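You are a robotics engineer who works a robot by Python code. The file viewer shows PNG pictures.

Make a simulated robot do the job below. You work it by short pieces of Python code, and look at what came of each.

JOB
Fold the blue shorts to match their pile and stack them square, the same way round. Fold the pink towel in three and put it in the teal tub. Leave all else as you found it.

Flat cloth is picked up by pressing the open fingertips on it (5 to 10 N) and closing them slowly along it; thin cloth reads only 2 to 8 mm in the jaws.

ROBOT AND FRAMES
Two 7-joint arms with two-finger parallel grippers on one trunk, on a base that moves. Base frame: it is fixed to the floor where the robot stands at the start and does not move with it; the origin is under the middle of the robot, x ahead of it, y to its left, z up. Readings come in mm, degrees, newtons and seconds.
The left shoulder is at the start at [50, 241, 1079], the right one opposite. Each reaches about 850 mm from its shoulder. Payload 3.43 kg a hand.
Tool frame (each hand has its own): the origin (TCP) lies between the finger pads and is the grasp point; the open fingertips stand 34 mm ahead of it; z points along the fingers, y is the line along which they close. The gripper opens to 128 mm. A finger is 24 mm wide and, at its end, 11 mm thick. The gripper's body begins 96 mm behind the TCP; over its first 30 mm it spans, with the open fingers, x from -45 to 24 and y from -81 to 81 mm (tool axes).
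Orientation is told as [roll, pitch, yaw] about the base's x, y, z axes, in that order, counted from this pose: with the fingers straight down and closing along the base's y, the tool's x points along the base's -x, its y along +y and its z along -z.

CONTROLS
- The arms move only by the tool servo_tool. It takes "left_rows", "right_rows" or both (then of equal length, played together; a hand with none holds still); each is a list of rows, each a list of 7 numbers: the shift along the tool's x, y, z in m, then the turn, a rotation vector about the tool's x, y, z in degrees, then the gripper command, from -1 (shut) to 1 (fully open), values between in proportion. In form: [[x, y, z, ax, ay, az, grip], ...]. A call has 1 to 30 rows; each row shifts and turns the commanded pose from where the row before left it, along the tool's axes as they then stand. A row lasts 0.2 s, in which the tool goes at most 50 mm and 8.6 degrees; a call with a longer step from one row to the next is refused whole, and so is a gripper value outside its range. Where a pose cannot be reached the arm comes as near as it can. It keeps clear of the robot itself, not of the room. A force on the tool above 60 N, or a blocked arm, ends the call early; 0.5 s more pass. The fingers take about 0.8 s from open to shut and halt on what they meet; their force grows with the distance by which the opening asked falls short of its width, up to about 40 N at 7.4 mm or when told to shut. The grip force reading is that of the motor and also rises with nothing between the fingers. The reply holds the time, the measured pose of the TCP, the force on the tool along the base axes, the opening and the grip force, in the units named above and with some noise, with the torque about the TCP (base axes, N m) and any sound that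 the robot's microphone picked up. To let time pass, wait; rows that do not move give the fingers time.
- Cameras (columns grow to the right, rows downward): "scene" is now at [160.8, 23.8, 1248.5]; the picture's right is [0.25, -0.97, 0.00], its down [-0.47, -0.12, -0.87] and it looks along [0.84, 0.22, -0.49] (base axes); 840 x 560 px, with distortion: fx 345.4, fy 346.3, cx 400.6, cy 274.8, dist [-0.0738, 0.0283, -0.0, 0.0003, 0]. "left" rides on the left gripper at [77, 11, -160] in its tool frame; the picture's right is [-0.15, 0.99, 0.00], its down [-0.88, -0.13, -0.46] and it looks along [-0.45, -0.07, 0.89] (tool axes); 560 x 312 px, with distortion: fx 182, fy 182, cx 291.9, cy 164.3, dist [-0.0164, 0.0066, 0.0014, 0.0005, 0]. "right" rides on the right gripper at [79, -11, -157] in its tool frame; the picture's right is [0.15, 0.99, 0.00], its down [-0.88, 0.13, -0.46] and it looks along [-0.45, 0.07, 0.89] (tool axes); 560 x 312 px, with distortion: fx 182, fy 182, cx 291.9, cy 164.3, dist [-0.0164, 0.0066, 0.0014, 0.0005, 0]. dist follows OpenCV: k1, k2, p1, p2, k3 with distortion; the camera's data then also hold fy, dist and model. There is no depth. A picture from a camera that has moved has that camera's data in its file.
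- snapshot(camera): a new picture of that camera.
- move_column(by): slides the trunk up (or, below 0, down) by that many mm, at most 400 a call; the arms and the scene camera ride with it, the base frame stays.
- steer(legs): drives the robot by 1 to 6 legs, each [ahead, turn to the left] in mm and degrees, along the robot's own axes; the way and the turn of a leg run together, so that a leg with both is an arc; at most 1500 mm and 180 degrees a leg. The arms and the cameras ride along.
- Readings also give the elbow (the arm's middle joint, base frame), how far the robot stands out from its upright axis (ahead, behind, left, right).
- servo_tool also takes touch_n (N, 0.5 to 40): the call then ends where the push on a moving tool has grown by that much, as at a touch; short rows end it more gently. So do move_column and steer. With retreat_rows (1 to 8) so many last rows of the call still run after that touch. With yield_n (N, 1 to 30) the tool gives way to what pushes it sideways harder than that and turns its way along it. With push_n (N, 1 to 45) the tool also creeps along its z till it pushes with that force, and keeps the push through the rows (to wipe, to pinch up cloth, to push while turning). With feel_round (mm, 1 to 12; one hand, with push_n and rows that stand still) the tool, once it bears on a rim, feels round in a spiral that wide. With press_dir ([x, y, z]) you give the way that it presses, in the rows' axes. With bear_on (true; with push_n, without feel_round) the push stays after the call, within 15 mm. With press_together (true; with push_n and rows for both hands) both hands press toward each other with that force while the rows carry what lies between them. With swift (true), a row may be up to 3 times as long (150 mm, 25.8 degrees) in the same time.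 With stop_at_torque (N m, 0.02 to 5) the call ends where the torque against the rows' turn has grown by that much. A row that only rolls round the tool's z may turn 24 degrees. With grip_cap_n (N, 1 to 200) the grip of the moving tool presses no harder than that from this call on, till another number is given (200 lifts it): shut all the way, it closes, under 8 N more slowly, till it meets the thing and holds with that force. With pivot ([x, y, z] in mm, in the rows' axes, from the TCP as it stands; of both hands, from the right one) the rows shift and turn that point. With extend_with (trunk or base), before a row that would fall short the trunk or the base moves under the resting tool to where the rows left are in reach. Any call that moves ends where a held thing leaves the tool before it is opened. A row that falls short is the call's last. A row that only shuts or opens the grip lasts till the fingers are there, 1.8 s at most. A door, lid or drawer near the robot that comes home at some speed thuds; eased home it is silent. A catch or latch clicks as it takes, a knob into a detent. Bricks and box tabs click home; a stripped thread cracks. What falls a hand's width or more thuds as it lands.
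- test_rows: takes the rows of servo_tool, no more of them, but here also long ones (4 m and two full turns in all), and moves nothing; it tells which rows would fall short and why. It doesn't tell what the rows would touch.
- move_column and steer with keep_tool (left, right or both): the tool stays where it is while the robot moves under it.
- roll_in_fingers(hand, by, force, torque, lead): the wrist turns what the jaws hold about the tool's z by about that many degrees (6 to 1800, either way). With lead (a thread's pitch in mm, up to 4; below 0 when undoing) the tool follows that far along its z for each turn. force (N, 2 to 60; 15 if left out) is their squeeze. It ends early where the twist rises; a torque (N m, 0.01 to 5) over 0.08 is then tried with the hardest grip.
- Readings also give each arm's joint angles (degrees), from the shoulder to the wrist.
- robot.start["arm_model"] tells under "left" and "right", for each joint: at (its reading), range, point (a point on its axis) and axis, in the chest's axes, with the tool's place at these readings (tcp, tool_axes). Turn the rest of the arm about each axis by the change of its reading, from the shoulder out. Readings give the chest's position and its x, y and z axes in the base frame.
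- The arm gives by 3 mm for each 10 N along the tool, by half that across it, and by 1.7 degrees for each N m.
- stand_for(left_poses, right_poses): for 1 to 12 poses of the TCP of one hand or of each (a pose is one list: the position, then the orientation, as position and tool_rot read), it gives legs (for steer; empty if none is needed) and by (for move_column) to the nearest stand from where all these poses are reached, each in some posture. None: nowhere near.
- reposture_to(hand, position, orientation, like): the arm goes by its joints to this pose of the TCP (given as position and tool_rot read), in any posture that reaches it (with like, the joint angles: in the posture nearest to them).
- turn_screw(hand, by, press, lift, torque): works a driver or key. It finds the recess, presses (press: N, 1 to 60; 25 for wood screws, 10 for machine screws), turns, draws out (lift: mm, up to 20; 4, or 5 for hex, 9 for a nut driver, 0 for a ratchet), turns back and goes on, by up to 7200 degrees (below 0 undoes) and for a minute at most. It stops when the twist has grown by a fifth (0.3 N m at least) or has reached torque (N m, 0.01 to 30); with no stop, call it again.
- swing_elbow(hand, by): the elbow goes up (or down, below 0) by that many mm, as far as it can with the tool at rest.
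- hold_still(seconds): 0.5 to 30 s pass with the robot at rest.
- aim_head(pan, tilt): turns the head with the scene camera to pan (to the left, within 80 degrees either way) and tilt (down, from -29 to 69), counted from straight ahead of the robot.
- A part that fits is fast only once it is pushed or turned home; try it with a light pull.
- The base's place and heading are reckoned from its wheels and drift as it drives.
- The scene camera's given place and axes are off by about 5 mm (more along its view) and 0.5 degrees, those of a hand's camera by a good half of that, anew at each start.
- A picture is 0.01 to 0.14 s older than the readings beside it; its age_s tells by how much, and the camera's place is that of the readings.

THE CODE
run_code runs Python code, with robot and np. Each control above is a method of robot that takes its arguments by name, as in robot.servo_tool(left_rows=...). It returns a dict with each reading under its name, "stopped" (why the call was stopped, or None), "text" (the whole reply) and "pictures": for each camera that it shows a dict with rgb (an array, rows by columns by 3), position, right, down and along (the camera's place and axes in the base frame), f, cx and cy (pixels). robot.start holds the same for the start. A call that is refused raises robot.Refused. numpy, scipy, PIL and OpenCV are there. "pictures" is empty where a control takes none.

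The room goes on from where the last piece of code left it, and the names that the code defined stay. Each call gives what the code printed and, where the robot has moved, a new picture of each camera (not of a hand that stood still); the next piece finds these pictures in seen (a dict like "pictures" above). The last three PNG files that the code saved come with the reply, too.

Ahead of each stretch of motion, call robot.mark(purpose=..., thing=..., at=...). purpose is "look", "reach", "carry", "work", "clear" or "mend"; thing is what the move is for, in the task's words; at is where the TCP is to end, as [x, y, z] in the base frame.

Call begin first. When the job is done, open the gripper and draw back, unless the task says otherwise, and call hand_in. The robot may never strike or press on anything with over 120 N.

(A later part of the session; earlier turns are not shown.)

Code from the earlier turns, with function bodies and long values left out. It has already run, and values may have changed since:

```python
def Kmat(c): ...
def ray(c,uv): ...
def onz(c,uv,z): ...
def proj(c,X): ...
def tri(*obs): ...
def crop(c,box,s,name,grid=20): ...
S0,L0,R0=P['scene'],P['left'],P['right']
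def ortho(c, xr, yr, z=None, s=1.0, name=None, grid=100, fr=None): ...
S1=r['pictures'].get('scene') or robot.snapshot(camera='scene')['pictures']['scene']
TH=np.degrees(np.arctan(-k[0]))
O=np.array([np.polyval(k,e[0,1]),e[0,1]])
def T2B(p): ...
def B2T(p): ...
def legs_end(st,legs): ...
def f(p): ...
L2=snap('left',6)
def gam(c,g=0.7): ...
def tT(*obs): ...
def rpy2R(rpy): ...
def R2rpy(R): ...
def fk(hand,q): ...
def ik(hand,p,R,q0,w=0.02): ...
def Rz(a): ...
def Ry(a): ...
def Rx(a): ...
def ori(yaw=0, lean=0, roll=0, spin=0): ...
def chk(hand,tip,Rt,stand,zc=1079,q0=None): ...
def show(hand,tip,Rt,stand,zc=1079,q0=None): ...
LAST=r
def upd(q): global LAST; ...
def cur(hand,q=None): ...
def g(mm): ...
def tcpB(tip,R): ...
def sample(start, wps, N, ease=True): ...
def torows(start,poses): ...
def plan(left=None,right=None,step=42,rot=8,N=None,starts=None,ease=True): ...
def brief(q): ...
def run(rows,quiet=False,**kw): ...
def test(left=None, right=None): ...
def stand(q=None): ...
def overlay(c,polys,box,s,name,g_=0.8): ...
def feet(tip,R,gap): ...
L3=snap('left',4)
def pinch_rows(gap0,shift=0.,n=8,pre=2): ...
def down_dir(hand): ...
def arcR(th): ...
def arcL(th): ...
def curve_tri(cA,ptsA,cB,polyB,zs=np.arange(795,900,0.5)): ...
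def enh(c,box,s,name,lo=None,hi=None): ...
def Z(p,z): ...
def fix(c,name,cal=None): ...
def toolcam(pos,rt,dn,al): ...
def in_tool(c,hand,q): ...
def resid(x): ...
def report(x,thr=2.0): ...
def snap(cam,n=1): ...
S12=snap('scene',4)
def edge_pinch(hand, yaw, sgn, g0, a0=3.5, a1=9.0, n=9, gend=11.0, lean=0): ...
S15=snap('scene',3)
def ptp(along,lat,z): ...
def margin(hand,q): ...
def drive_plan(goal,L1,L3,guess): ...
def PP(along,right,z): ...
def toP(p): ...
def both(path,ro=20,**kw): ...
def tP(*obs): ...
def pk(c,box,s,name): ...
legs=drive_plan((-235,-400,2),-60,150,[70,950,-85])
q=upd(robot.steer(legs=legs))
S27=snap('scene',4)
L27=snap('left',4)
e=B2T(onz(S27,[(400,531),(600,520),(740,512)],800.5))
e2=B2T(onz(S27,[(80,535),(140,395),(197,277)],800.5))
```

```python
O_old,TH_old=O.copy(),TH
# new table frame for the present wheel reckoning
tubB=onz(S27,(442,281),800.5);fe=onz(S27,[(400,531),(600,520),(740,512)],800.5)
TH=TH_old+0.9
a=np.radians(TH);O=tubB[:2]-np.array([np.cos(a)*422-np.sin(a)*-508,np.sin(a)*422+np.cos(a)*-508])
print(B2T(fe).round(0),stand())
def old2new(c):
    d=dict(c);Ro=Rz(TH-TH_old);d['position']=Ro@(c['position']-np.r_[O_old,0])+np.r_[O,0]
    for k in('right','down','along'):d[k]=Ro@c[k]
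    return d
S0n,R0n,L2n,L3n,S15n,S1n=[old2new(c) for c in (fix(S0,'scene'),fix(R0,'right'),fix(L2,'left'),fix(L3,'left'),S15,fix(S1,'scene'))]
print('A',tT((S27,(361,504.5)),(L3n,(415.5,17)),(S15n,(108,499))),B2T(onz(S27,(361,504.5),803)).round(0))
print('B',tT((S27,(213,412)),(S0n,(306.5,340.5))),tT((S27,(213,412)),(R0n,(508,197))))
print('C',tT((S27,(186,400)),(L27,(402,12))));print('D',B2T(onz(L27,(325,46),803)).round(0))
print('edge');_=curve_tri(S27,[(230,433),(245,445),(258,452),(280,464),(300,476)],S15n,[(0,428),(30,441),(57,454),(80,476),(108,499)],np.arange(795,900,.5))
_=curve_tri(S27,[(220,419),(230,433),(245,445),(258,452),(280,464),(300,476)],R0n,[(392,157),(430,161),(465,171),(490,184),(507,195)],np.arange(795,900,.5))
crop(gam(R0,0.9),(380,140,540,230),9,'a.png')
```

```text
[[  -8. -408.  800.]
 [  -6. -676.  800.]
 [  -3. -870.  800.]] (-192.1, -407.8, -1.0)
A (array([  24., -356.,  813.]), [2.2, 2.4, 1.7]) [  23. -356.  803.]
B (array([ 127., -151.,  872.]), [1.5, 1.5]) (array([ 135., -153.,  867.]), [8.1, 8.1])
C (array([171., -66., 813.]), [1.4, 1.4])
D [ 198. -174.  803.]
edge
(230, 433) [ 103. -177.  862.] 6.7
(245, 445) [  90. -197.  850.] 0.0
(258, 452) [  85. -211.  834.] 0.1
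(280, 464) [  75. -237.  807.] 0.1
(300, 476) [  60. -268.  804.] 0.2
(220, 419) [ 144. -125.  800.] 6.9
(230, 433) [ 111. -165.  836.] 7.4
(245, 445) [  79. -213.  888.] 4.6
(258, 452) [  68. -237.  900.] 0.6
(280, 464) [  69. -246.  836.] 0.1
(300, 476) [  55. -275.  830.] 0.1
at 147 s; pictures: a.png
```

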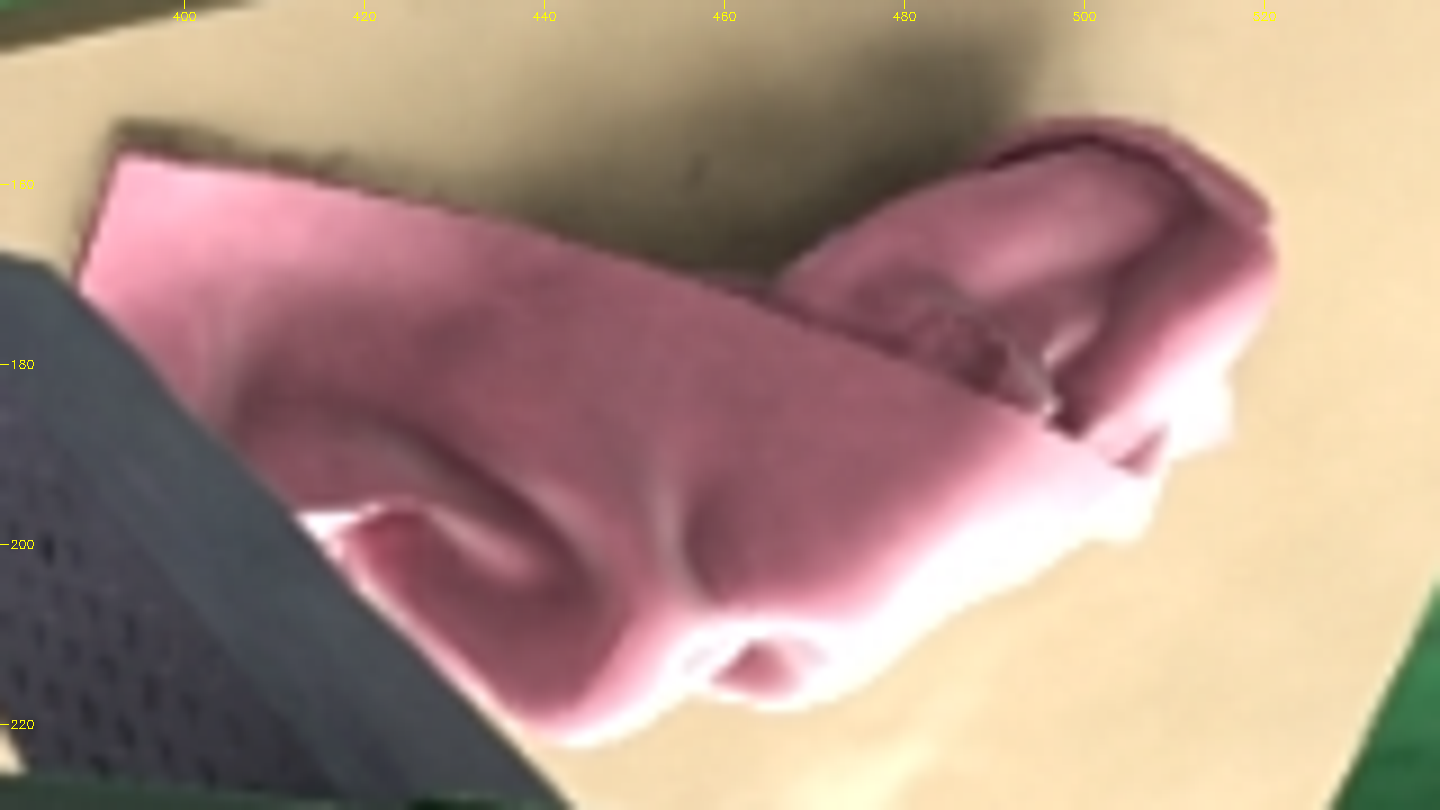

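```python
pa=B2T(onz(S27,[(361,504.5),(320,484),(300,476),(368,475),(372,458)],803));print(pa.round(0))
d1=pa[2]-pa[0];d2=pa[4]-pa[0];a1=np.degrees(np.arctan2(d1[1],d1[0]));a2=np.degrees(np.arctan2(d2[1],d2[0]));print(a1,a2)
YA=(a1+a2)/2;dA=np.array([np.cos(np.radians(YA)),np.sin(np.radians(YA)),0])
pA=pa[0]+dA*17
for roll in (0,10):
    RA=ori(YA,0,roll,-90)
    print(roll,end=' ');test([([330,-60,984],ori(0,12,-8))]*3,[([120,-480,930],ori(YA,0,roll,-50)),(Z(pA,850),RA),(Z(pA,803),RA)])
show('right',Z(pA,803).round(),ori(YA,0,0,-90),stand(),1201,np.array(LAST['right_joint angles']))
```

```text
[[  23. -356.  803.]
 [  50. -297.  803.]
 [  60. -267.  803.]
 [  60. -365.  803.]
 [  82. -370.  803.]]
67.5406302973797 -13.01555667975196
0 every row is in reach
10 every row is in reach
right [  39. -348.  803.] st (-192.1, -407.8, -1.0) err 0.0 q [  59.    0.  -93.  111. -120.   98.   -8.] elb [ 316. -223. -160.] wr [ 230.   64. -128.] d 377
at 147 s; pictures: scene
```

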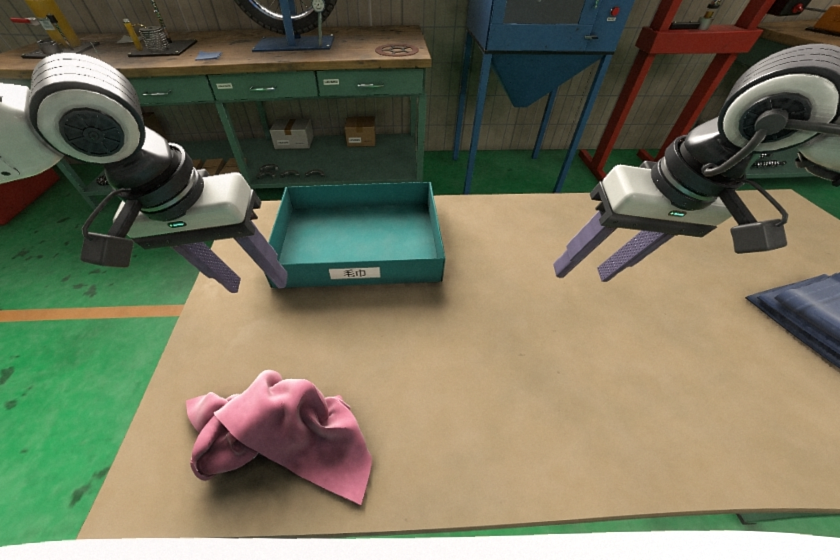

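```python
S=snap('scene',3)
print(stand(),cur('left'),cur('right'))
from PIL import Image
im=Image.fromarray(np.clip(S['rgb'],0,255).astype(np.uint8)).resize((1680,1120),Image.LANCZOS); im.save('/tmp/S.png')
print(pa,YA,dA,pA)
```

```text
(-192.1, -407.8, -1.0) (array([ 267.94823786, -219.50411494,  983.89081831]), array([[-0.97980223,  0.0113902 ,  0.19964433],
       [-0.01549264,  0.99105179, -0.13257576],
       [-0.19936793, -0.13299104, -0.97085828]])) (array([ 272.45777924, -678.51535229,  984.22007947]), array([[-0.97612002,  0.01271634,  0.21685942],
       [ 0.04251785,  0.99016084,  0.13331821],
       [-0.21303039,  0.13935497, -0.96705649]]))
[[  23.44675913 -356.17278379  803.        ]
 [  49.52737976 -297.30215249  803.        ]
 [  60.1425448  -267.40332505  803.        ]
 [  59.82172947 -364.61108401  803.        ]
 [  82.34957935 -369.78841785  803.        ]] 27.262536808813874 [0.88891693 0.45806843 0.        ] [  38.55834699 -348.3856205   803.        ]
at 147 s; pictures: S.png
```

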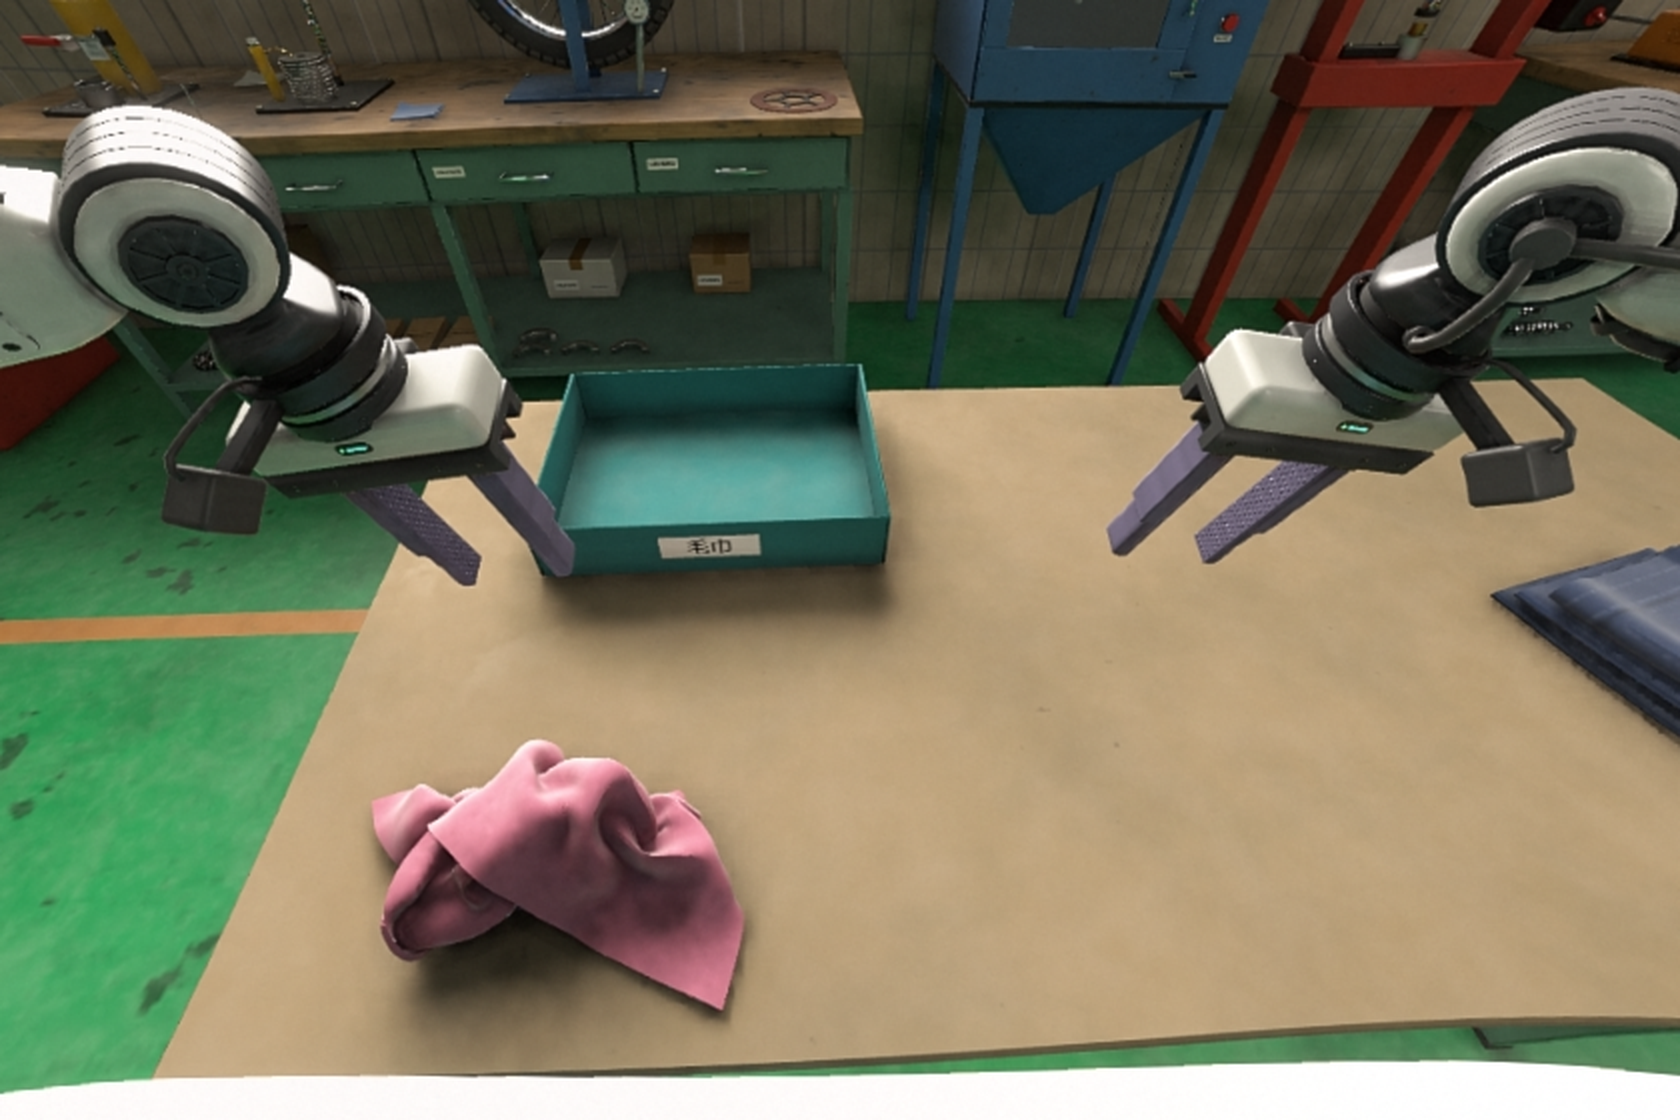

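```python
S=snap('scene',6);L=snap('left',6);R_=snap('right',6)
import inspect
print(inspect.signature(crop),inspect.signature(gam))
crop(S,(170,350,400,520),7,'/tmp/a.png')
for c,n in ((L,'b'),(R_,'c')):
    Image.fromarray(np.clip(c['rgb'],0,255).astype(np.uint8)).resize((1680,936),Image.LANCZOS).save('/tmp/%s.png'%n)
```

```text
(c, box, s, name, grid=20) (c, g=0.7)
at 147 s; pictures: a.png, b.png, c.png
```

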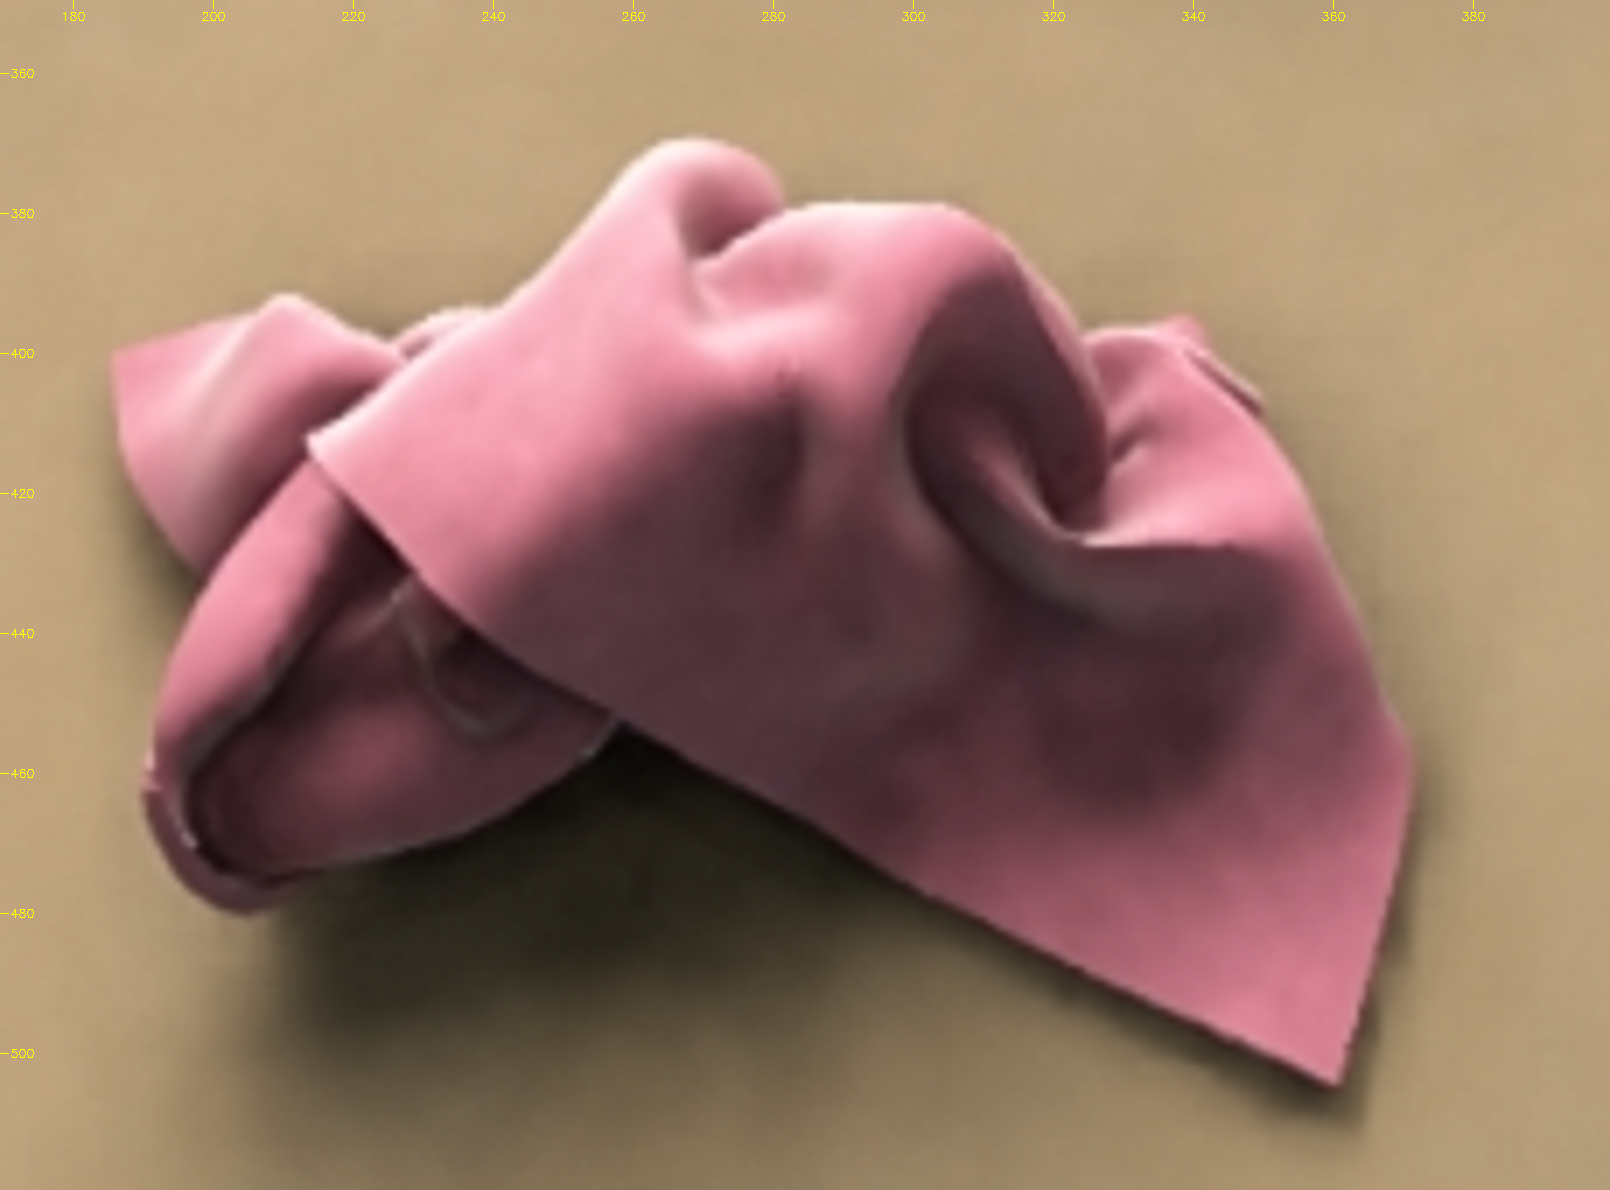

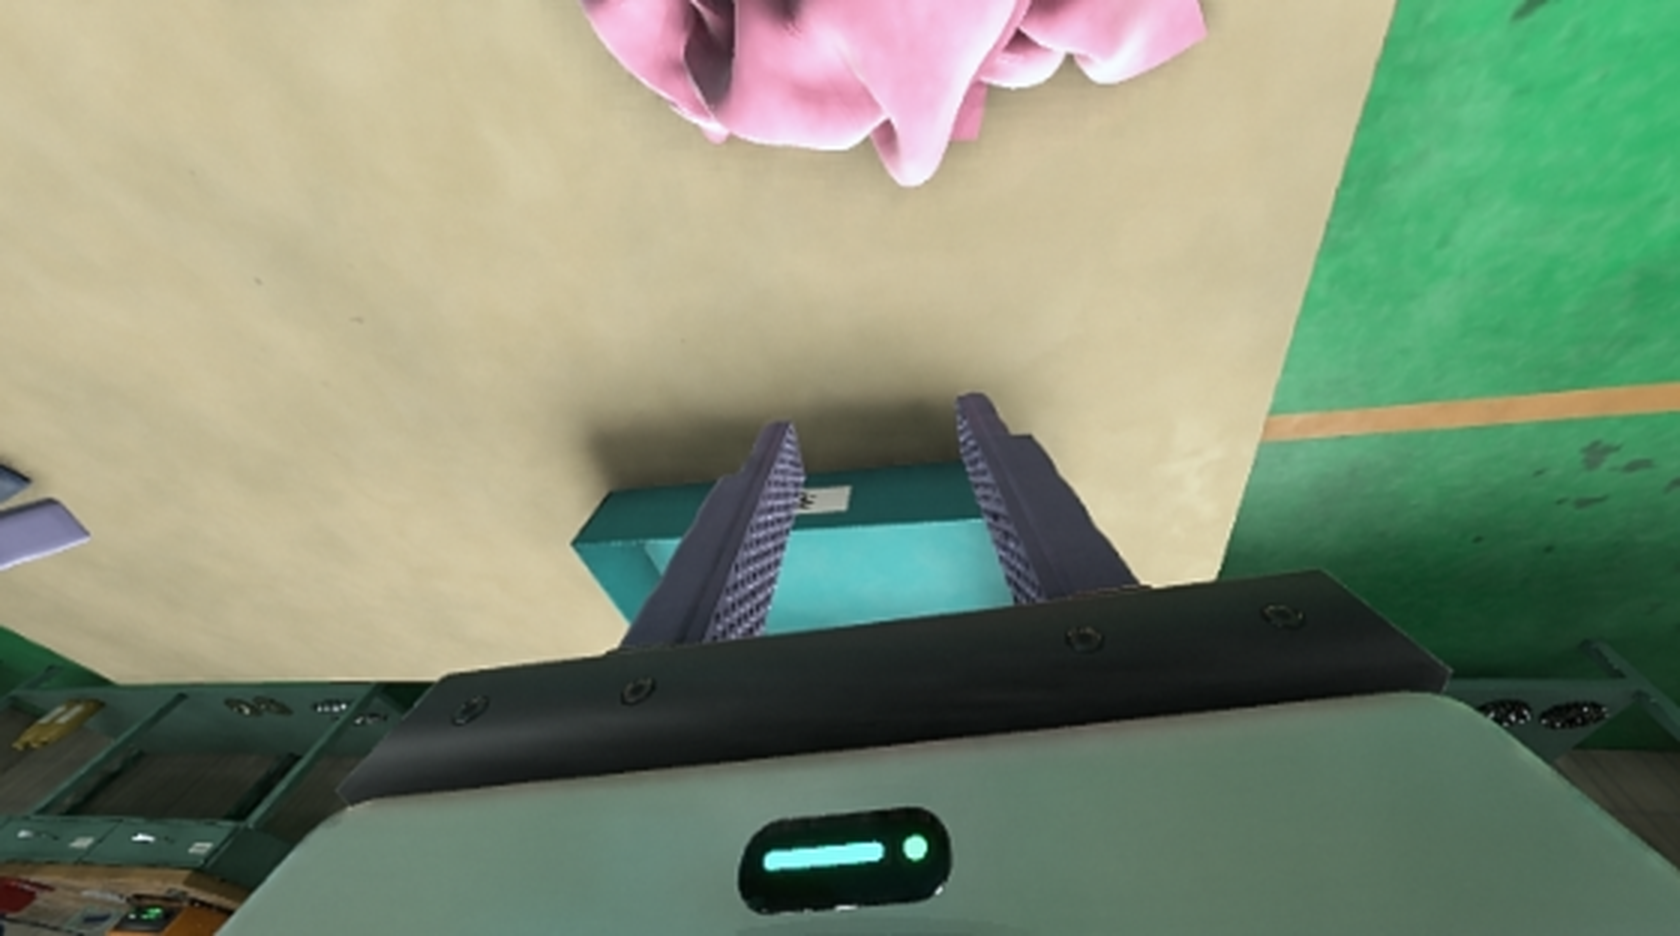

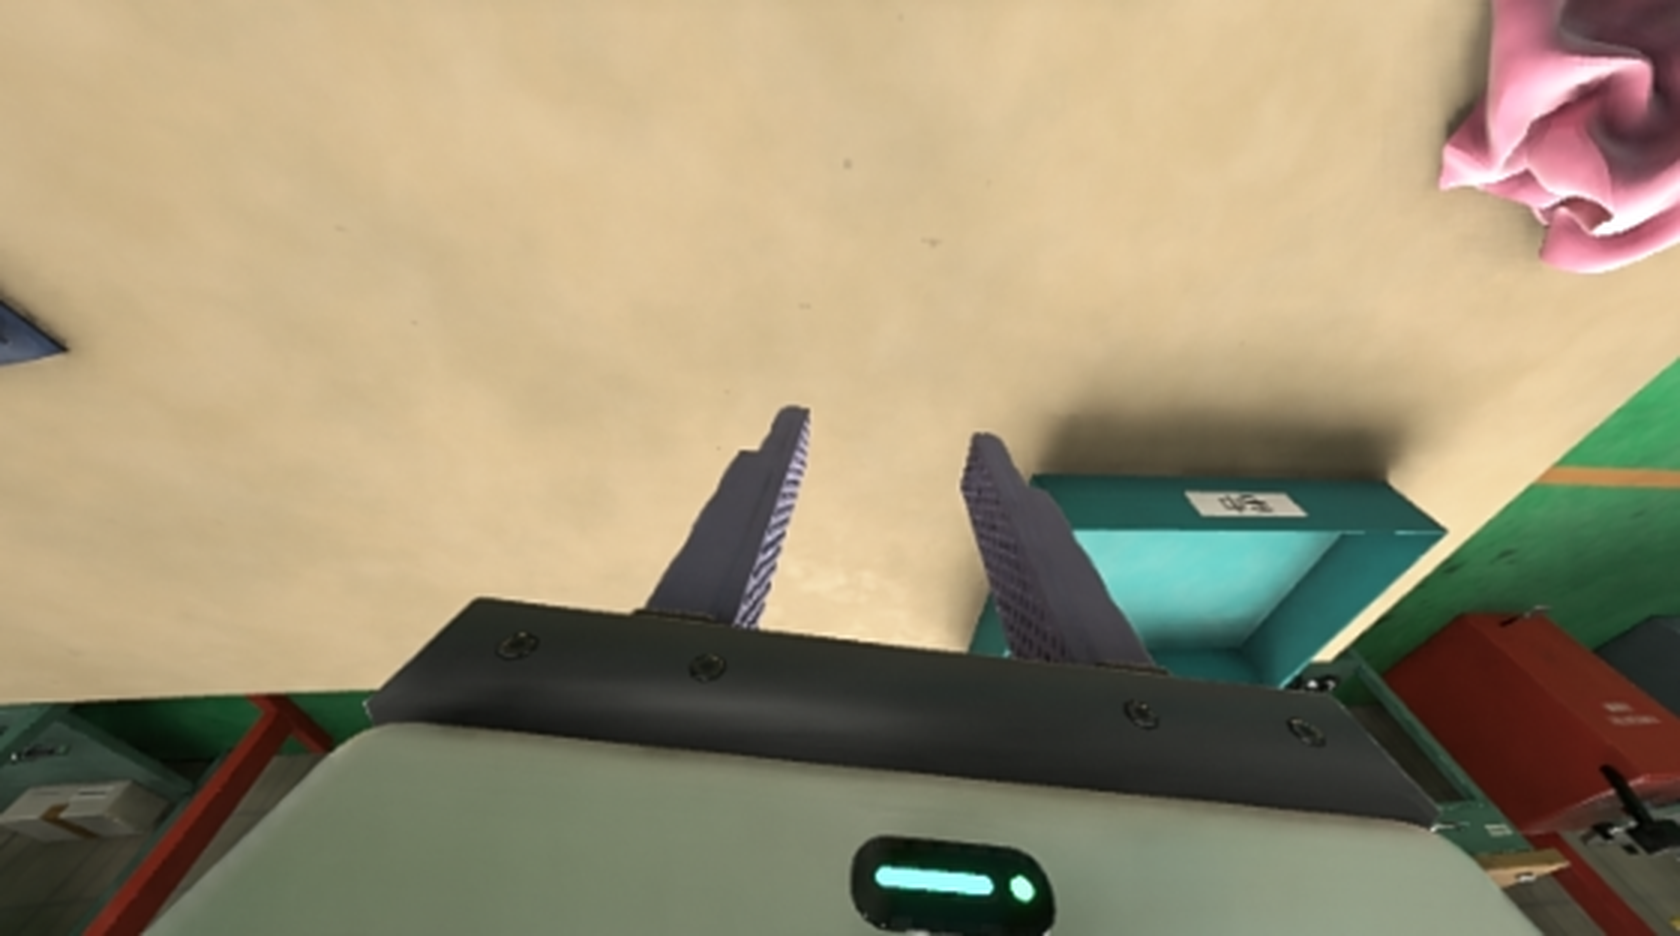

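```python
Lp=np.array([165,-105,975.]);LR=ori(0,3,-8)
print(test([(Lp,LR),(Lp,LR)],[([120,-480,930],ori(YA,0,0,-50)),(Z(pA,850),ori(YA,0,0,-90))]))
rows=plan(left=[(1,Lp,LR,50)],right=[(0.6,[120,-480,930],ori(YA,0,0,-50),52),(1,Z(pA,850),ori(YA,0,0,-90),46)])
print(len(rows['left_rows']))
print(robot.test_rows(**rows)['text'])
```

```text
every row is in reach
{'stopped': None, 'text': 'every row is in reach', 'every row is in reach': '', 'pictures': {}}
15
every row is in reach
at 147 s; pictures: scene
```

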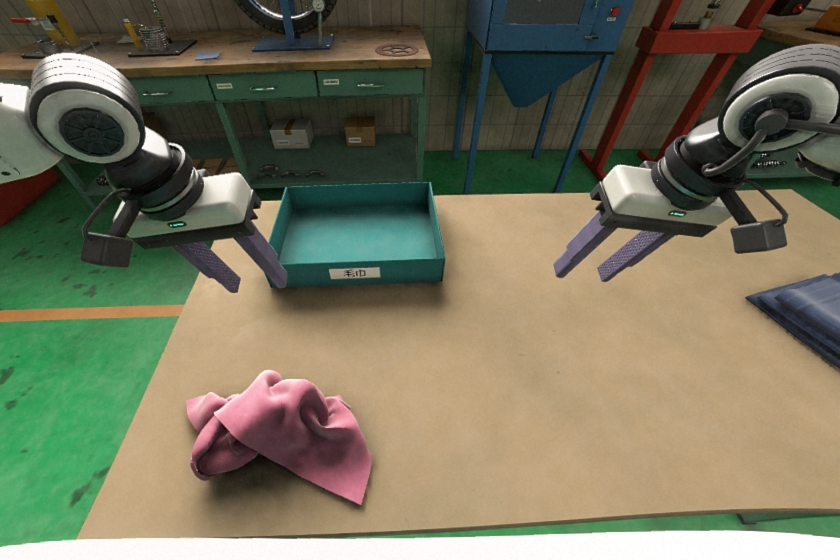

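```python
S28=S
robot.mark(purpose="reach",thing="pink towel",at=[float(x) for x in tcpB(pA,ori(YA,0,0,-90))])
q=run(rows)
S29=snap('scene',4);L29=snap('left',6);R29=snap('right',6)
for c,n in ((L29,'b'),(R29,'c')):
    Image.fromarray(np.clip(gam(c,1.3)['rgb'],0,255).astype(np.uint8)).resize((1680,936),Image.LANCZOS).save('/tmp/%s.png'%n)
```

```text
t 150.2 stopped None stand (-192.1, -407.8, -1.0) zc 1201
 left tip [ 164.8 -105.2  975.2] z-axis [ 0.06 -0.14 -0.99] y-axis [-0.    0.99 -0.14] F [-0.3, -1.0, -1.2] gap 49.6 gF 0.0 q [94, 82, -86, 127, 99, -88, 47]
 right tip [  38.1 -348.2  849.7] z-axis [ 0. -0. -1.] y-axis [0.89 0.46 0.  ] F [0.2, 3.4, -1.0] gap 45.8 gF 0.1 q [81, -3, -100, 114, -102, 86, 0]
 * left joints allow a turn about the tool's z of: [210.0, -120.0]
 * right joints allow a turn about the tool's z of: [180.0, -20.0]
at 150 s; pictures: scene, right, left, b.png, c.png
```

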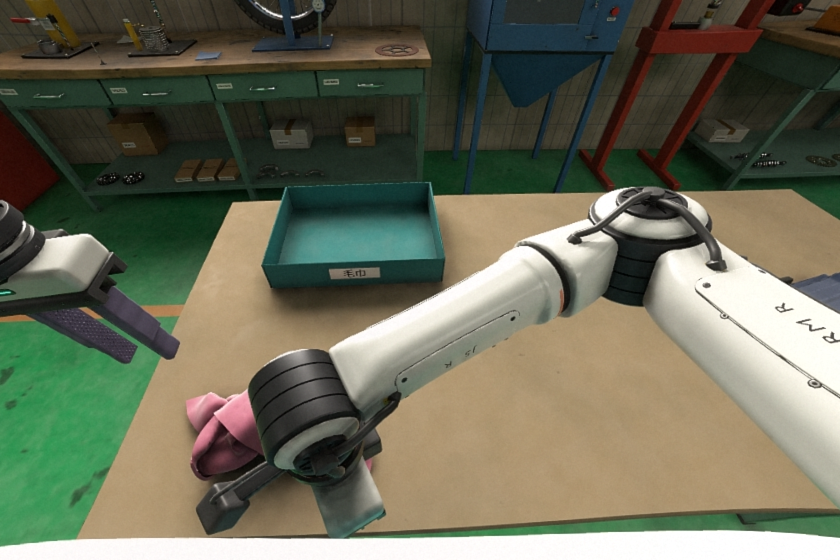

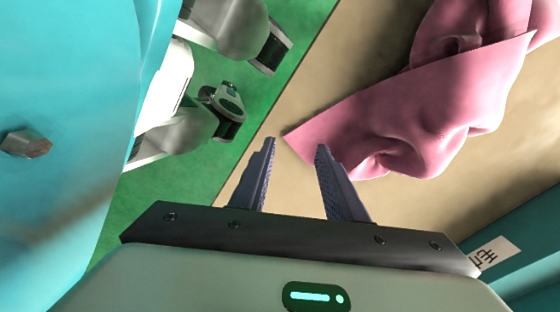

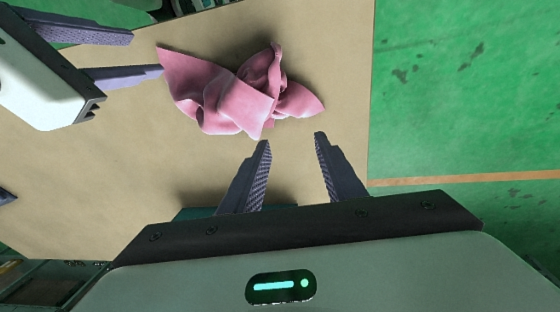

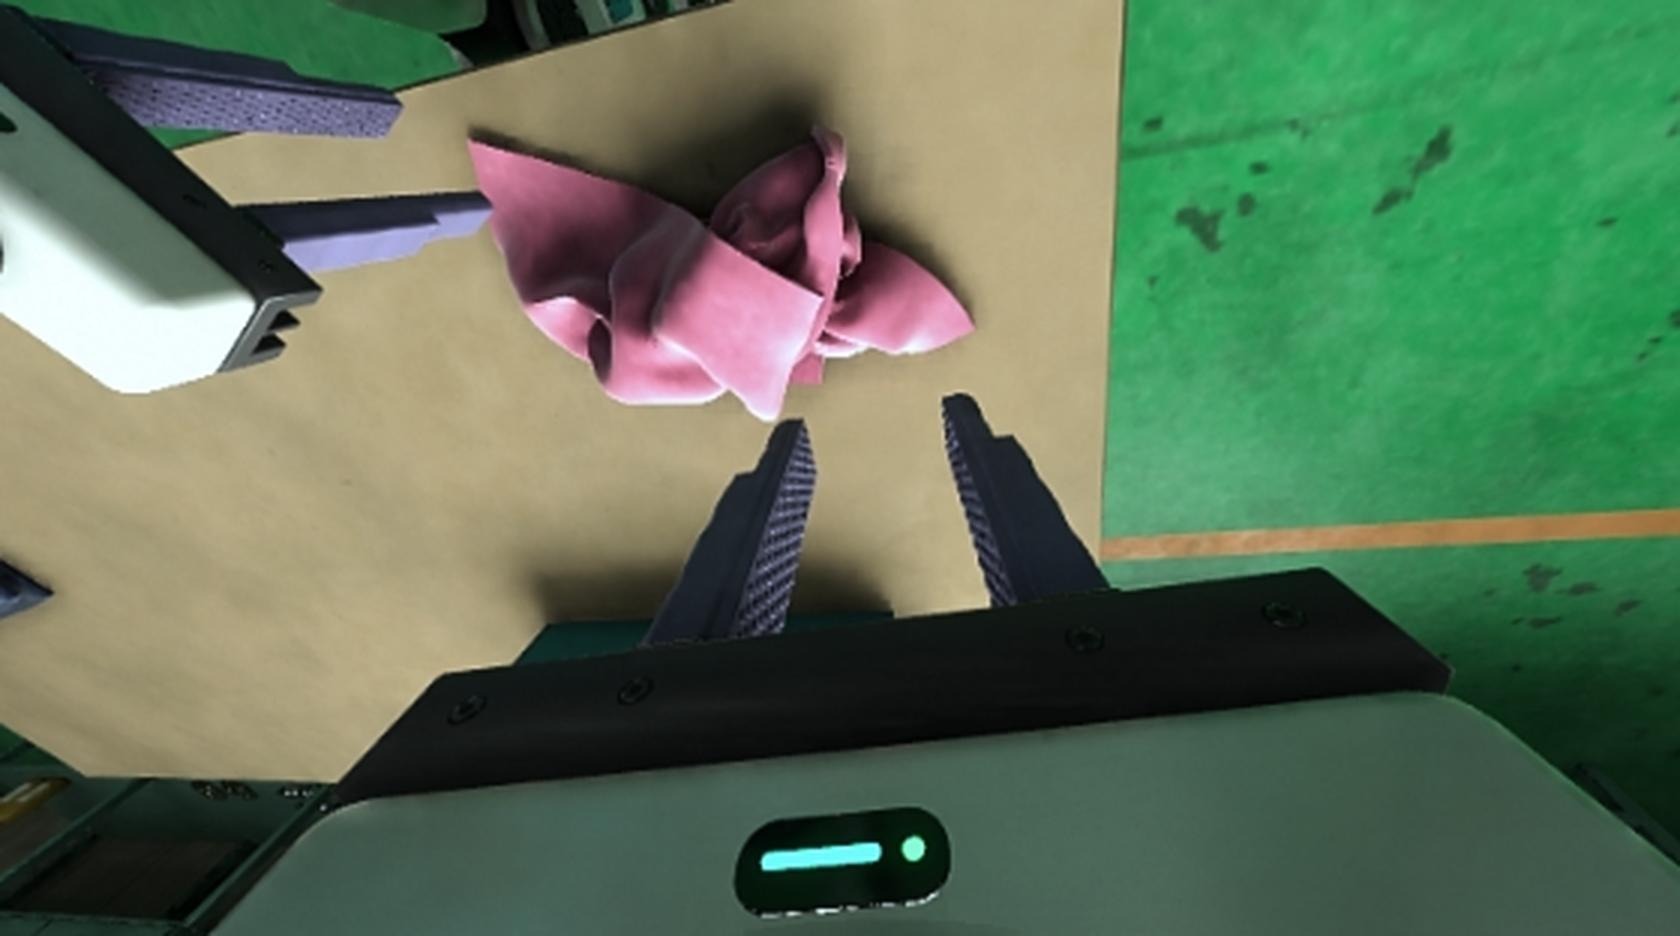

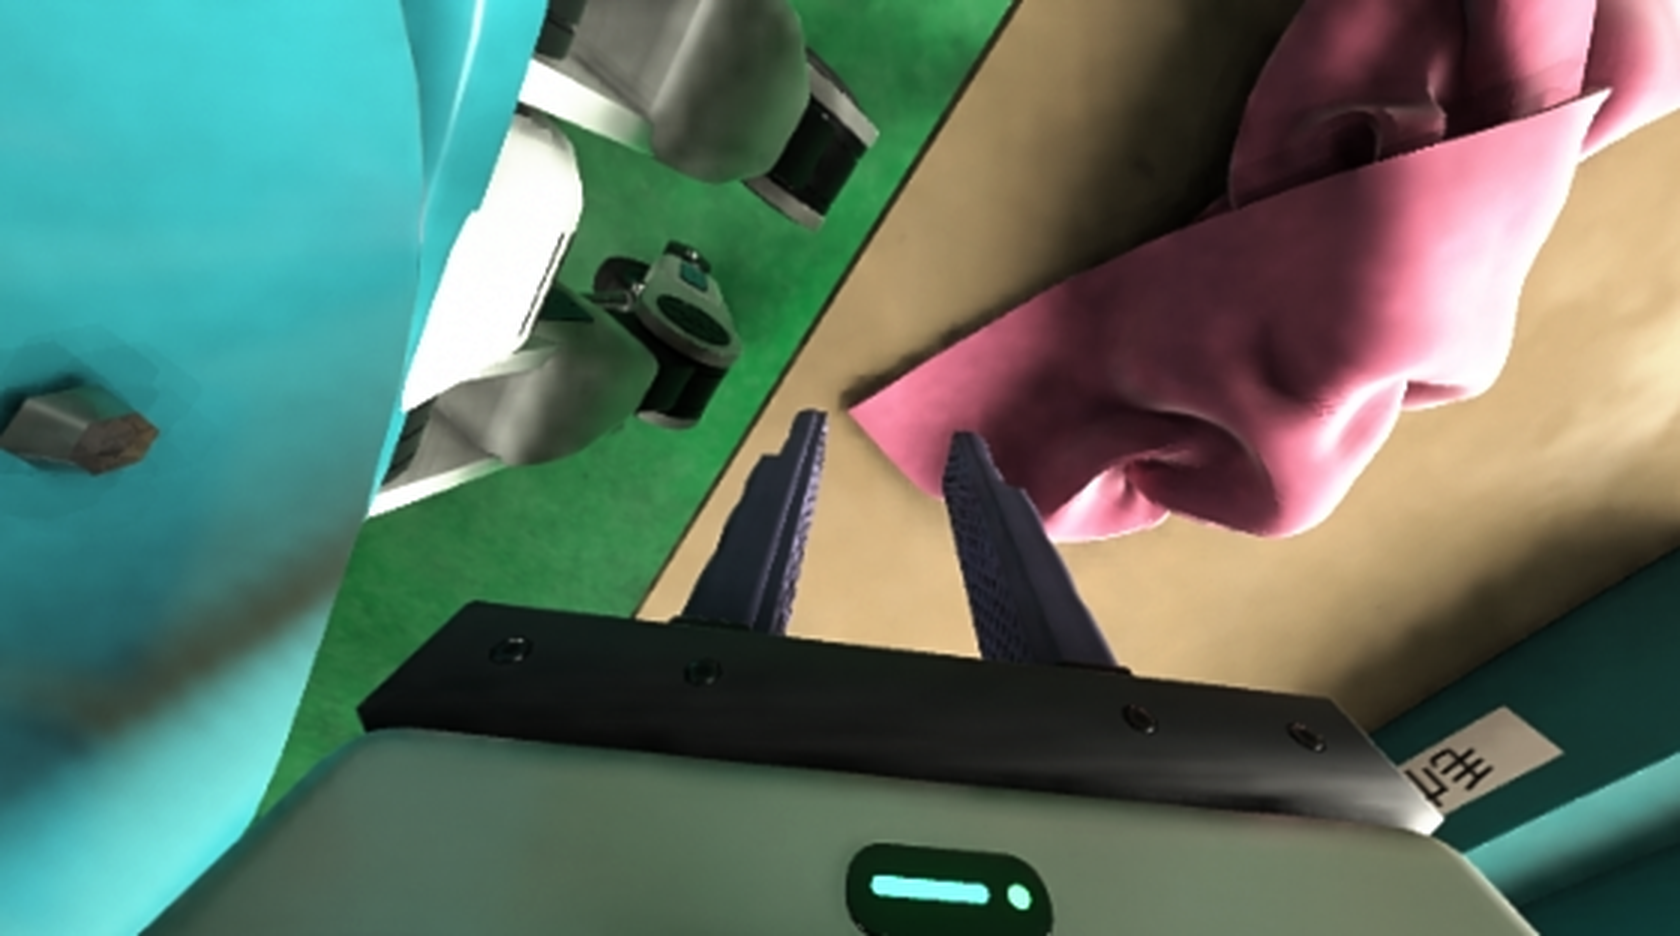

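```python
L29=snap('left',10);R29=snap('right',10)
crop(gam(L29,1.8),(200,30,340,150),11,'/tmp/a.png',grid=10)
crop(gam(R29,1.8),(430,0,560,140),10,'/tmp/b.png',grid=10)
print(tT((L29,(274.3,99)),(R29,(536.5,29.8)),(S28,(213.2,412))))
print(tT((L29,(156.3,46.5)),(R29,(283,136.7)),(S28,(360.8,504.5))))
```

```text
(array([ 133., -145.,  859.]), [0.4, 2.2, 2.5])
(array([  24., -356.,  807.]), [0.7, 1.0, 1.5])
at 150 s; pictures: a.png, b.png
```

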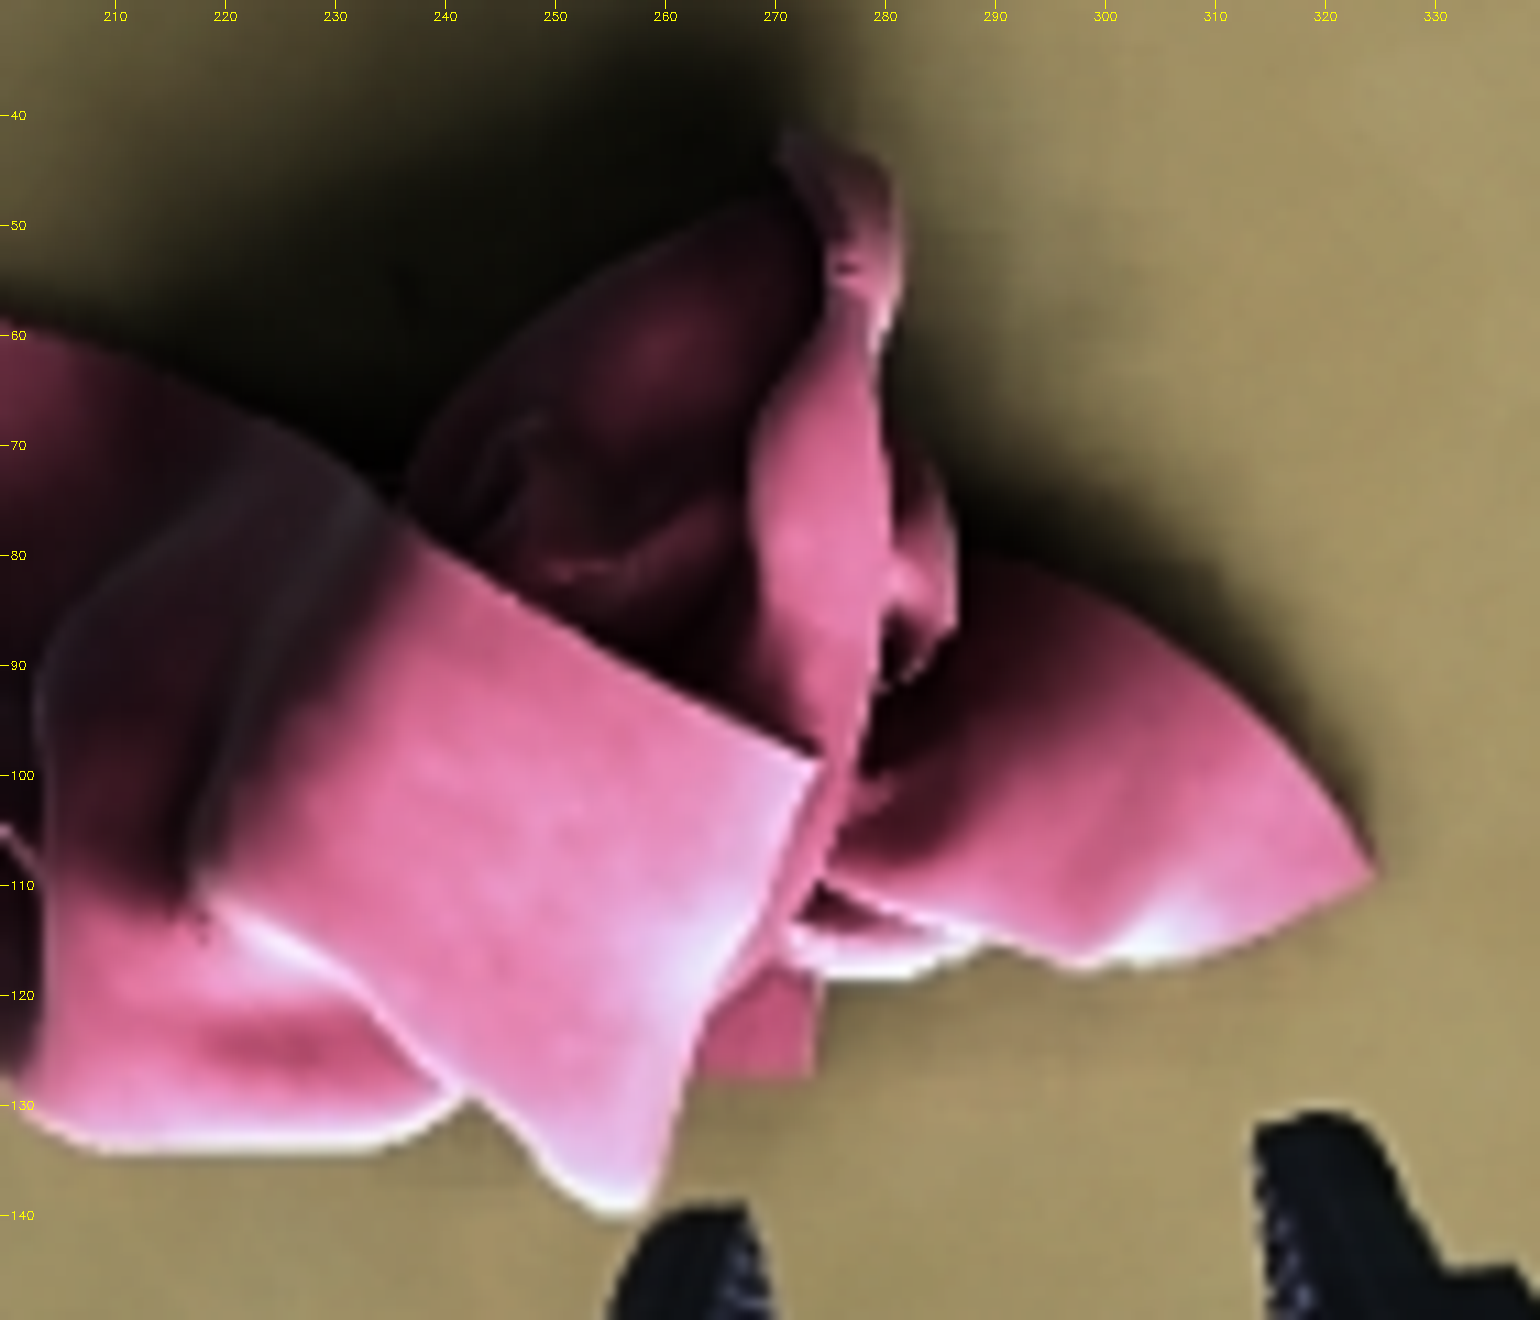

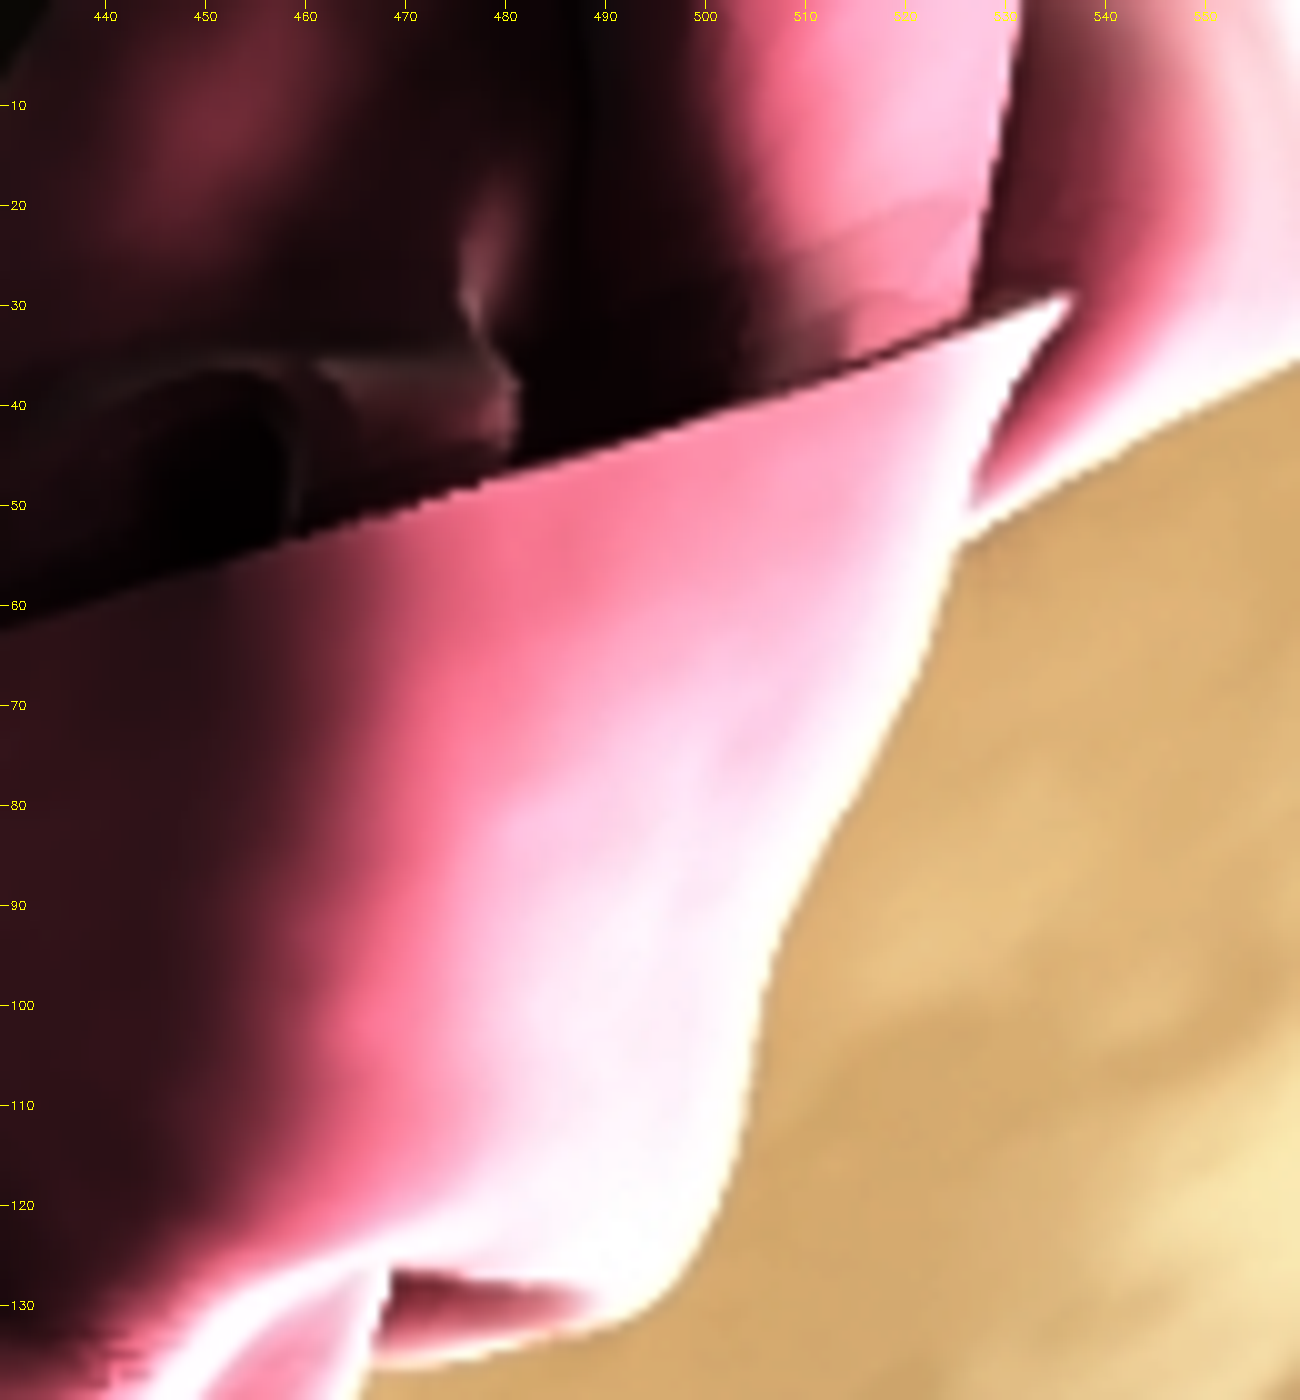

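```python
for z in (802,805,808):
    print(z,B2T(onz(R29,(283,136.7),z)).round(1),B2T(onz(L29,(156.3,46.5),z)).round(1),B2T(onz(S28,(360.8,504.5),z)).round(1))
print(np.round(pinch_rows(46),4))
print(down_dir('right'))
```

```text
802 [  26.1 -357.7  802. ] [  24.1 -361.2  802. ] [  23.6 -355.8  802. ]
805 [  25.7 -356.8  805. ] [  24.6 -358.8  805. ] [  23.2 -356.1  805. ]
808 [  25.2 -355.9  808. ] [  25.1 -356.3  808. ] [  22.8 -356.4  808. ]
[[ 0.      0.      0.      0.      0.      0.     -0.2812]
 [ 0.      0.      0.      0.      0.      0.     -0.2812]
 [ 0.      0.      0.      0.      0.      0.     -0.3711]
 [ 0.      0.      0.      0.      0.      0.     -0.4609]
 [ 0.      0.      0.      0.      0.      0.     -0.5508]
 [ 0.      0.      0.      0.      0.      0.     -0.6406]
 [ 0.      0.      0.      0.      0.      0.     -0.7305]
 [ 0.      0.      0.      0.      0.      0.     -0.8203]
 [ 0.      0.      0.      0.      0.      0.     -0.9102]
 [ 0.      0.      0.      0.      0.      0.     -1.    ]
 [ 0.      0.      0.      0.      0.      0.     -1.    ]]
[0.003490651415223732, 0.0, 0.9999939076577903]
at 150 s; pictures: none, as the robot has not moved
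```

```python
A0=np.array([25,-356.3,803.]); pA=A0+13*dA; RA=ori(YA,2,0,-90)
robot.mark(purpose="reach",thing="pink towel",at=[float(x) for x in tcpB(pA,RA)])
q=run(plan(right=[(1,Z(pA,806),RA,46)],step=18))
R30=snap('right',3)
crop(R30,(220,90,400,200),7,'/tmp/a.png')
```

```text
t 151.3 stopped None stand (-192.1, -407.8, -1.0) zc 1201
 left tip [ 164.9 -105.3  975.2] z-axis [ 0.06 -0.14 -0.99] y-axis [-0.    0.99 -0.14] F [-0.2, -0.9, -1.4] gap 49.6 gF 0.1 q [94, 82, -86, 127, 99, -88, 47]
 right tip [  36.7 -350.8  805.9] z-axis [ 0.03  0.02 -1.  ] y-axis [0.89 0.46 0.03] F [-0.8, 1.0, 0.1] gap 45.8 gF 0.0 q [77, -2, -106, 114, -110, 81, 1]
 * right joints allow a turn about the tool's z of: [190.0, -10.0]
at 151 s; pictures: scene, right, a.png
```

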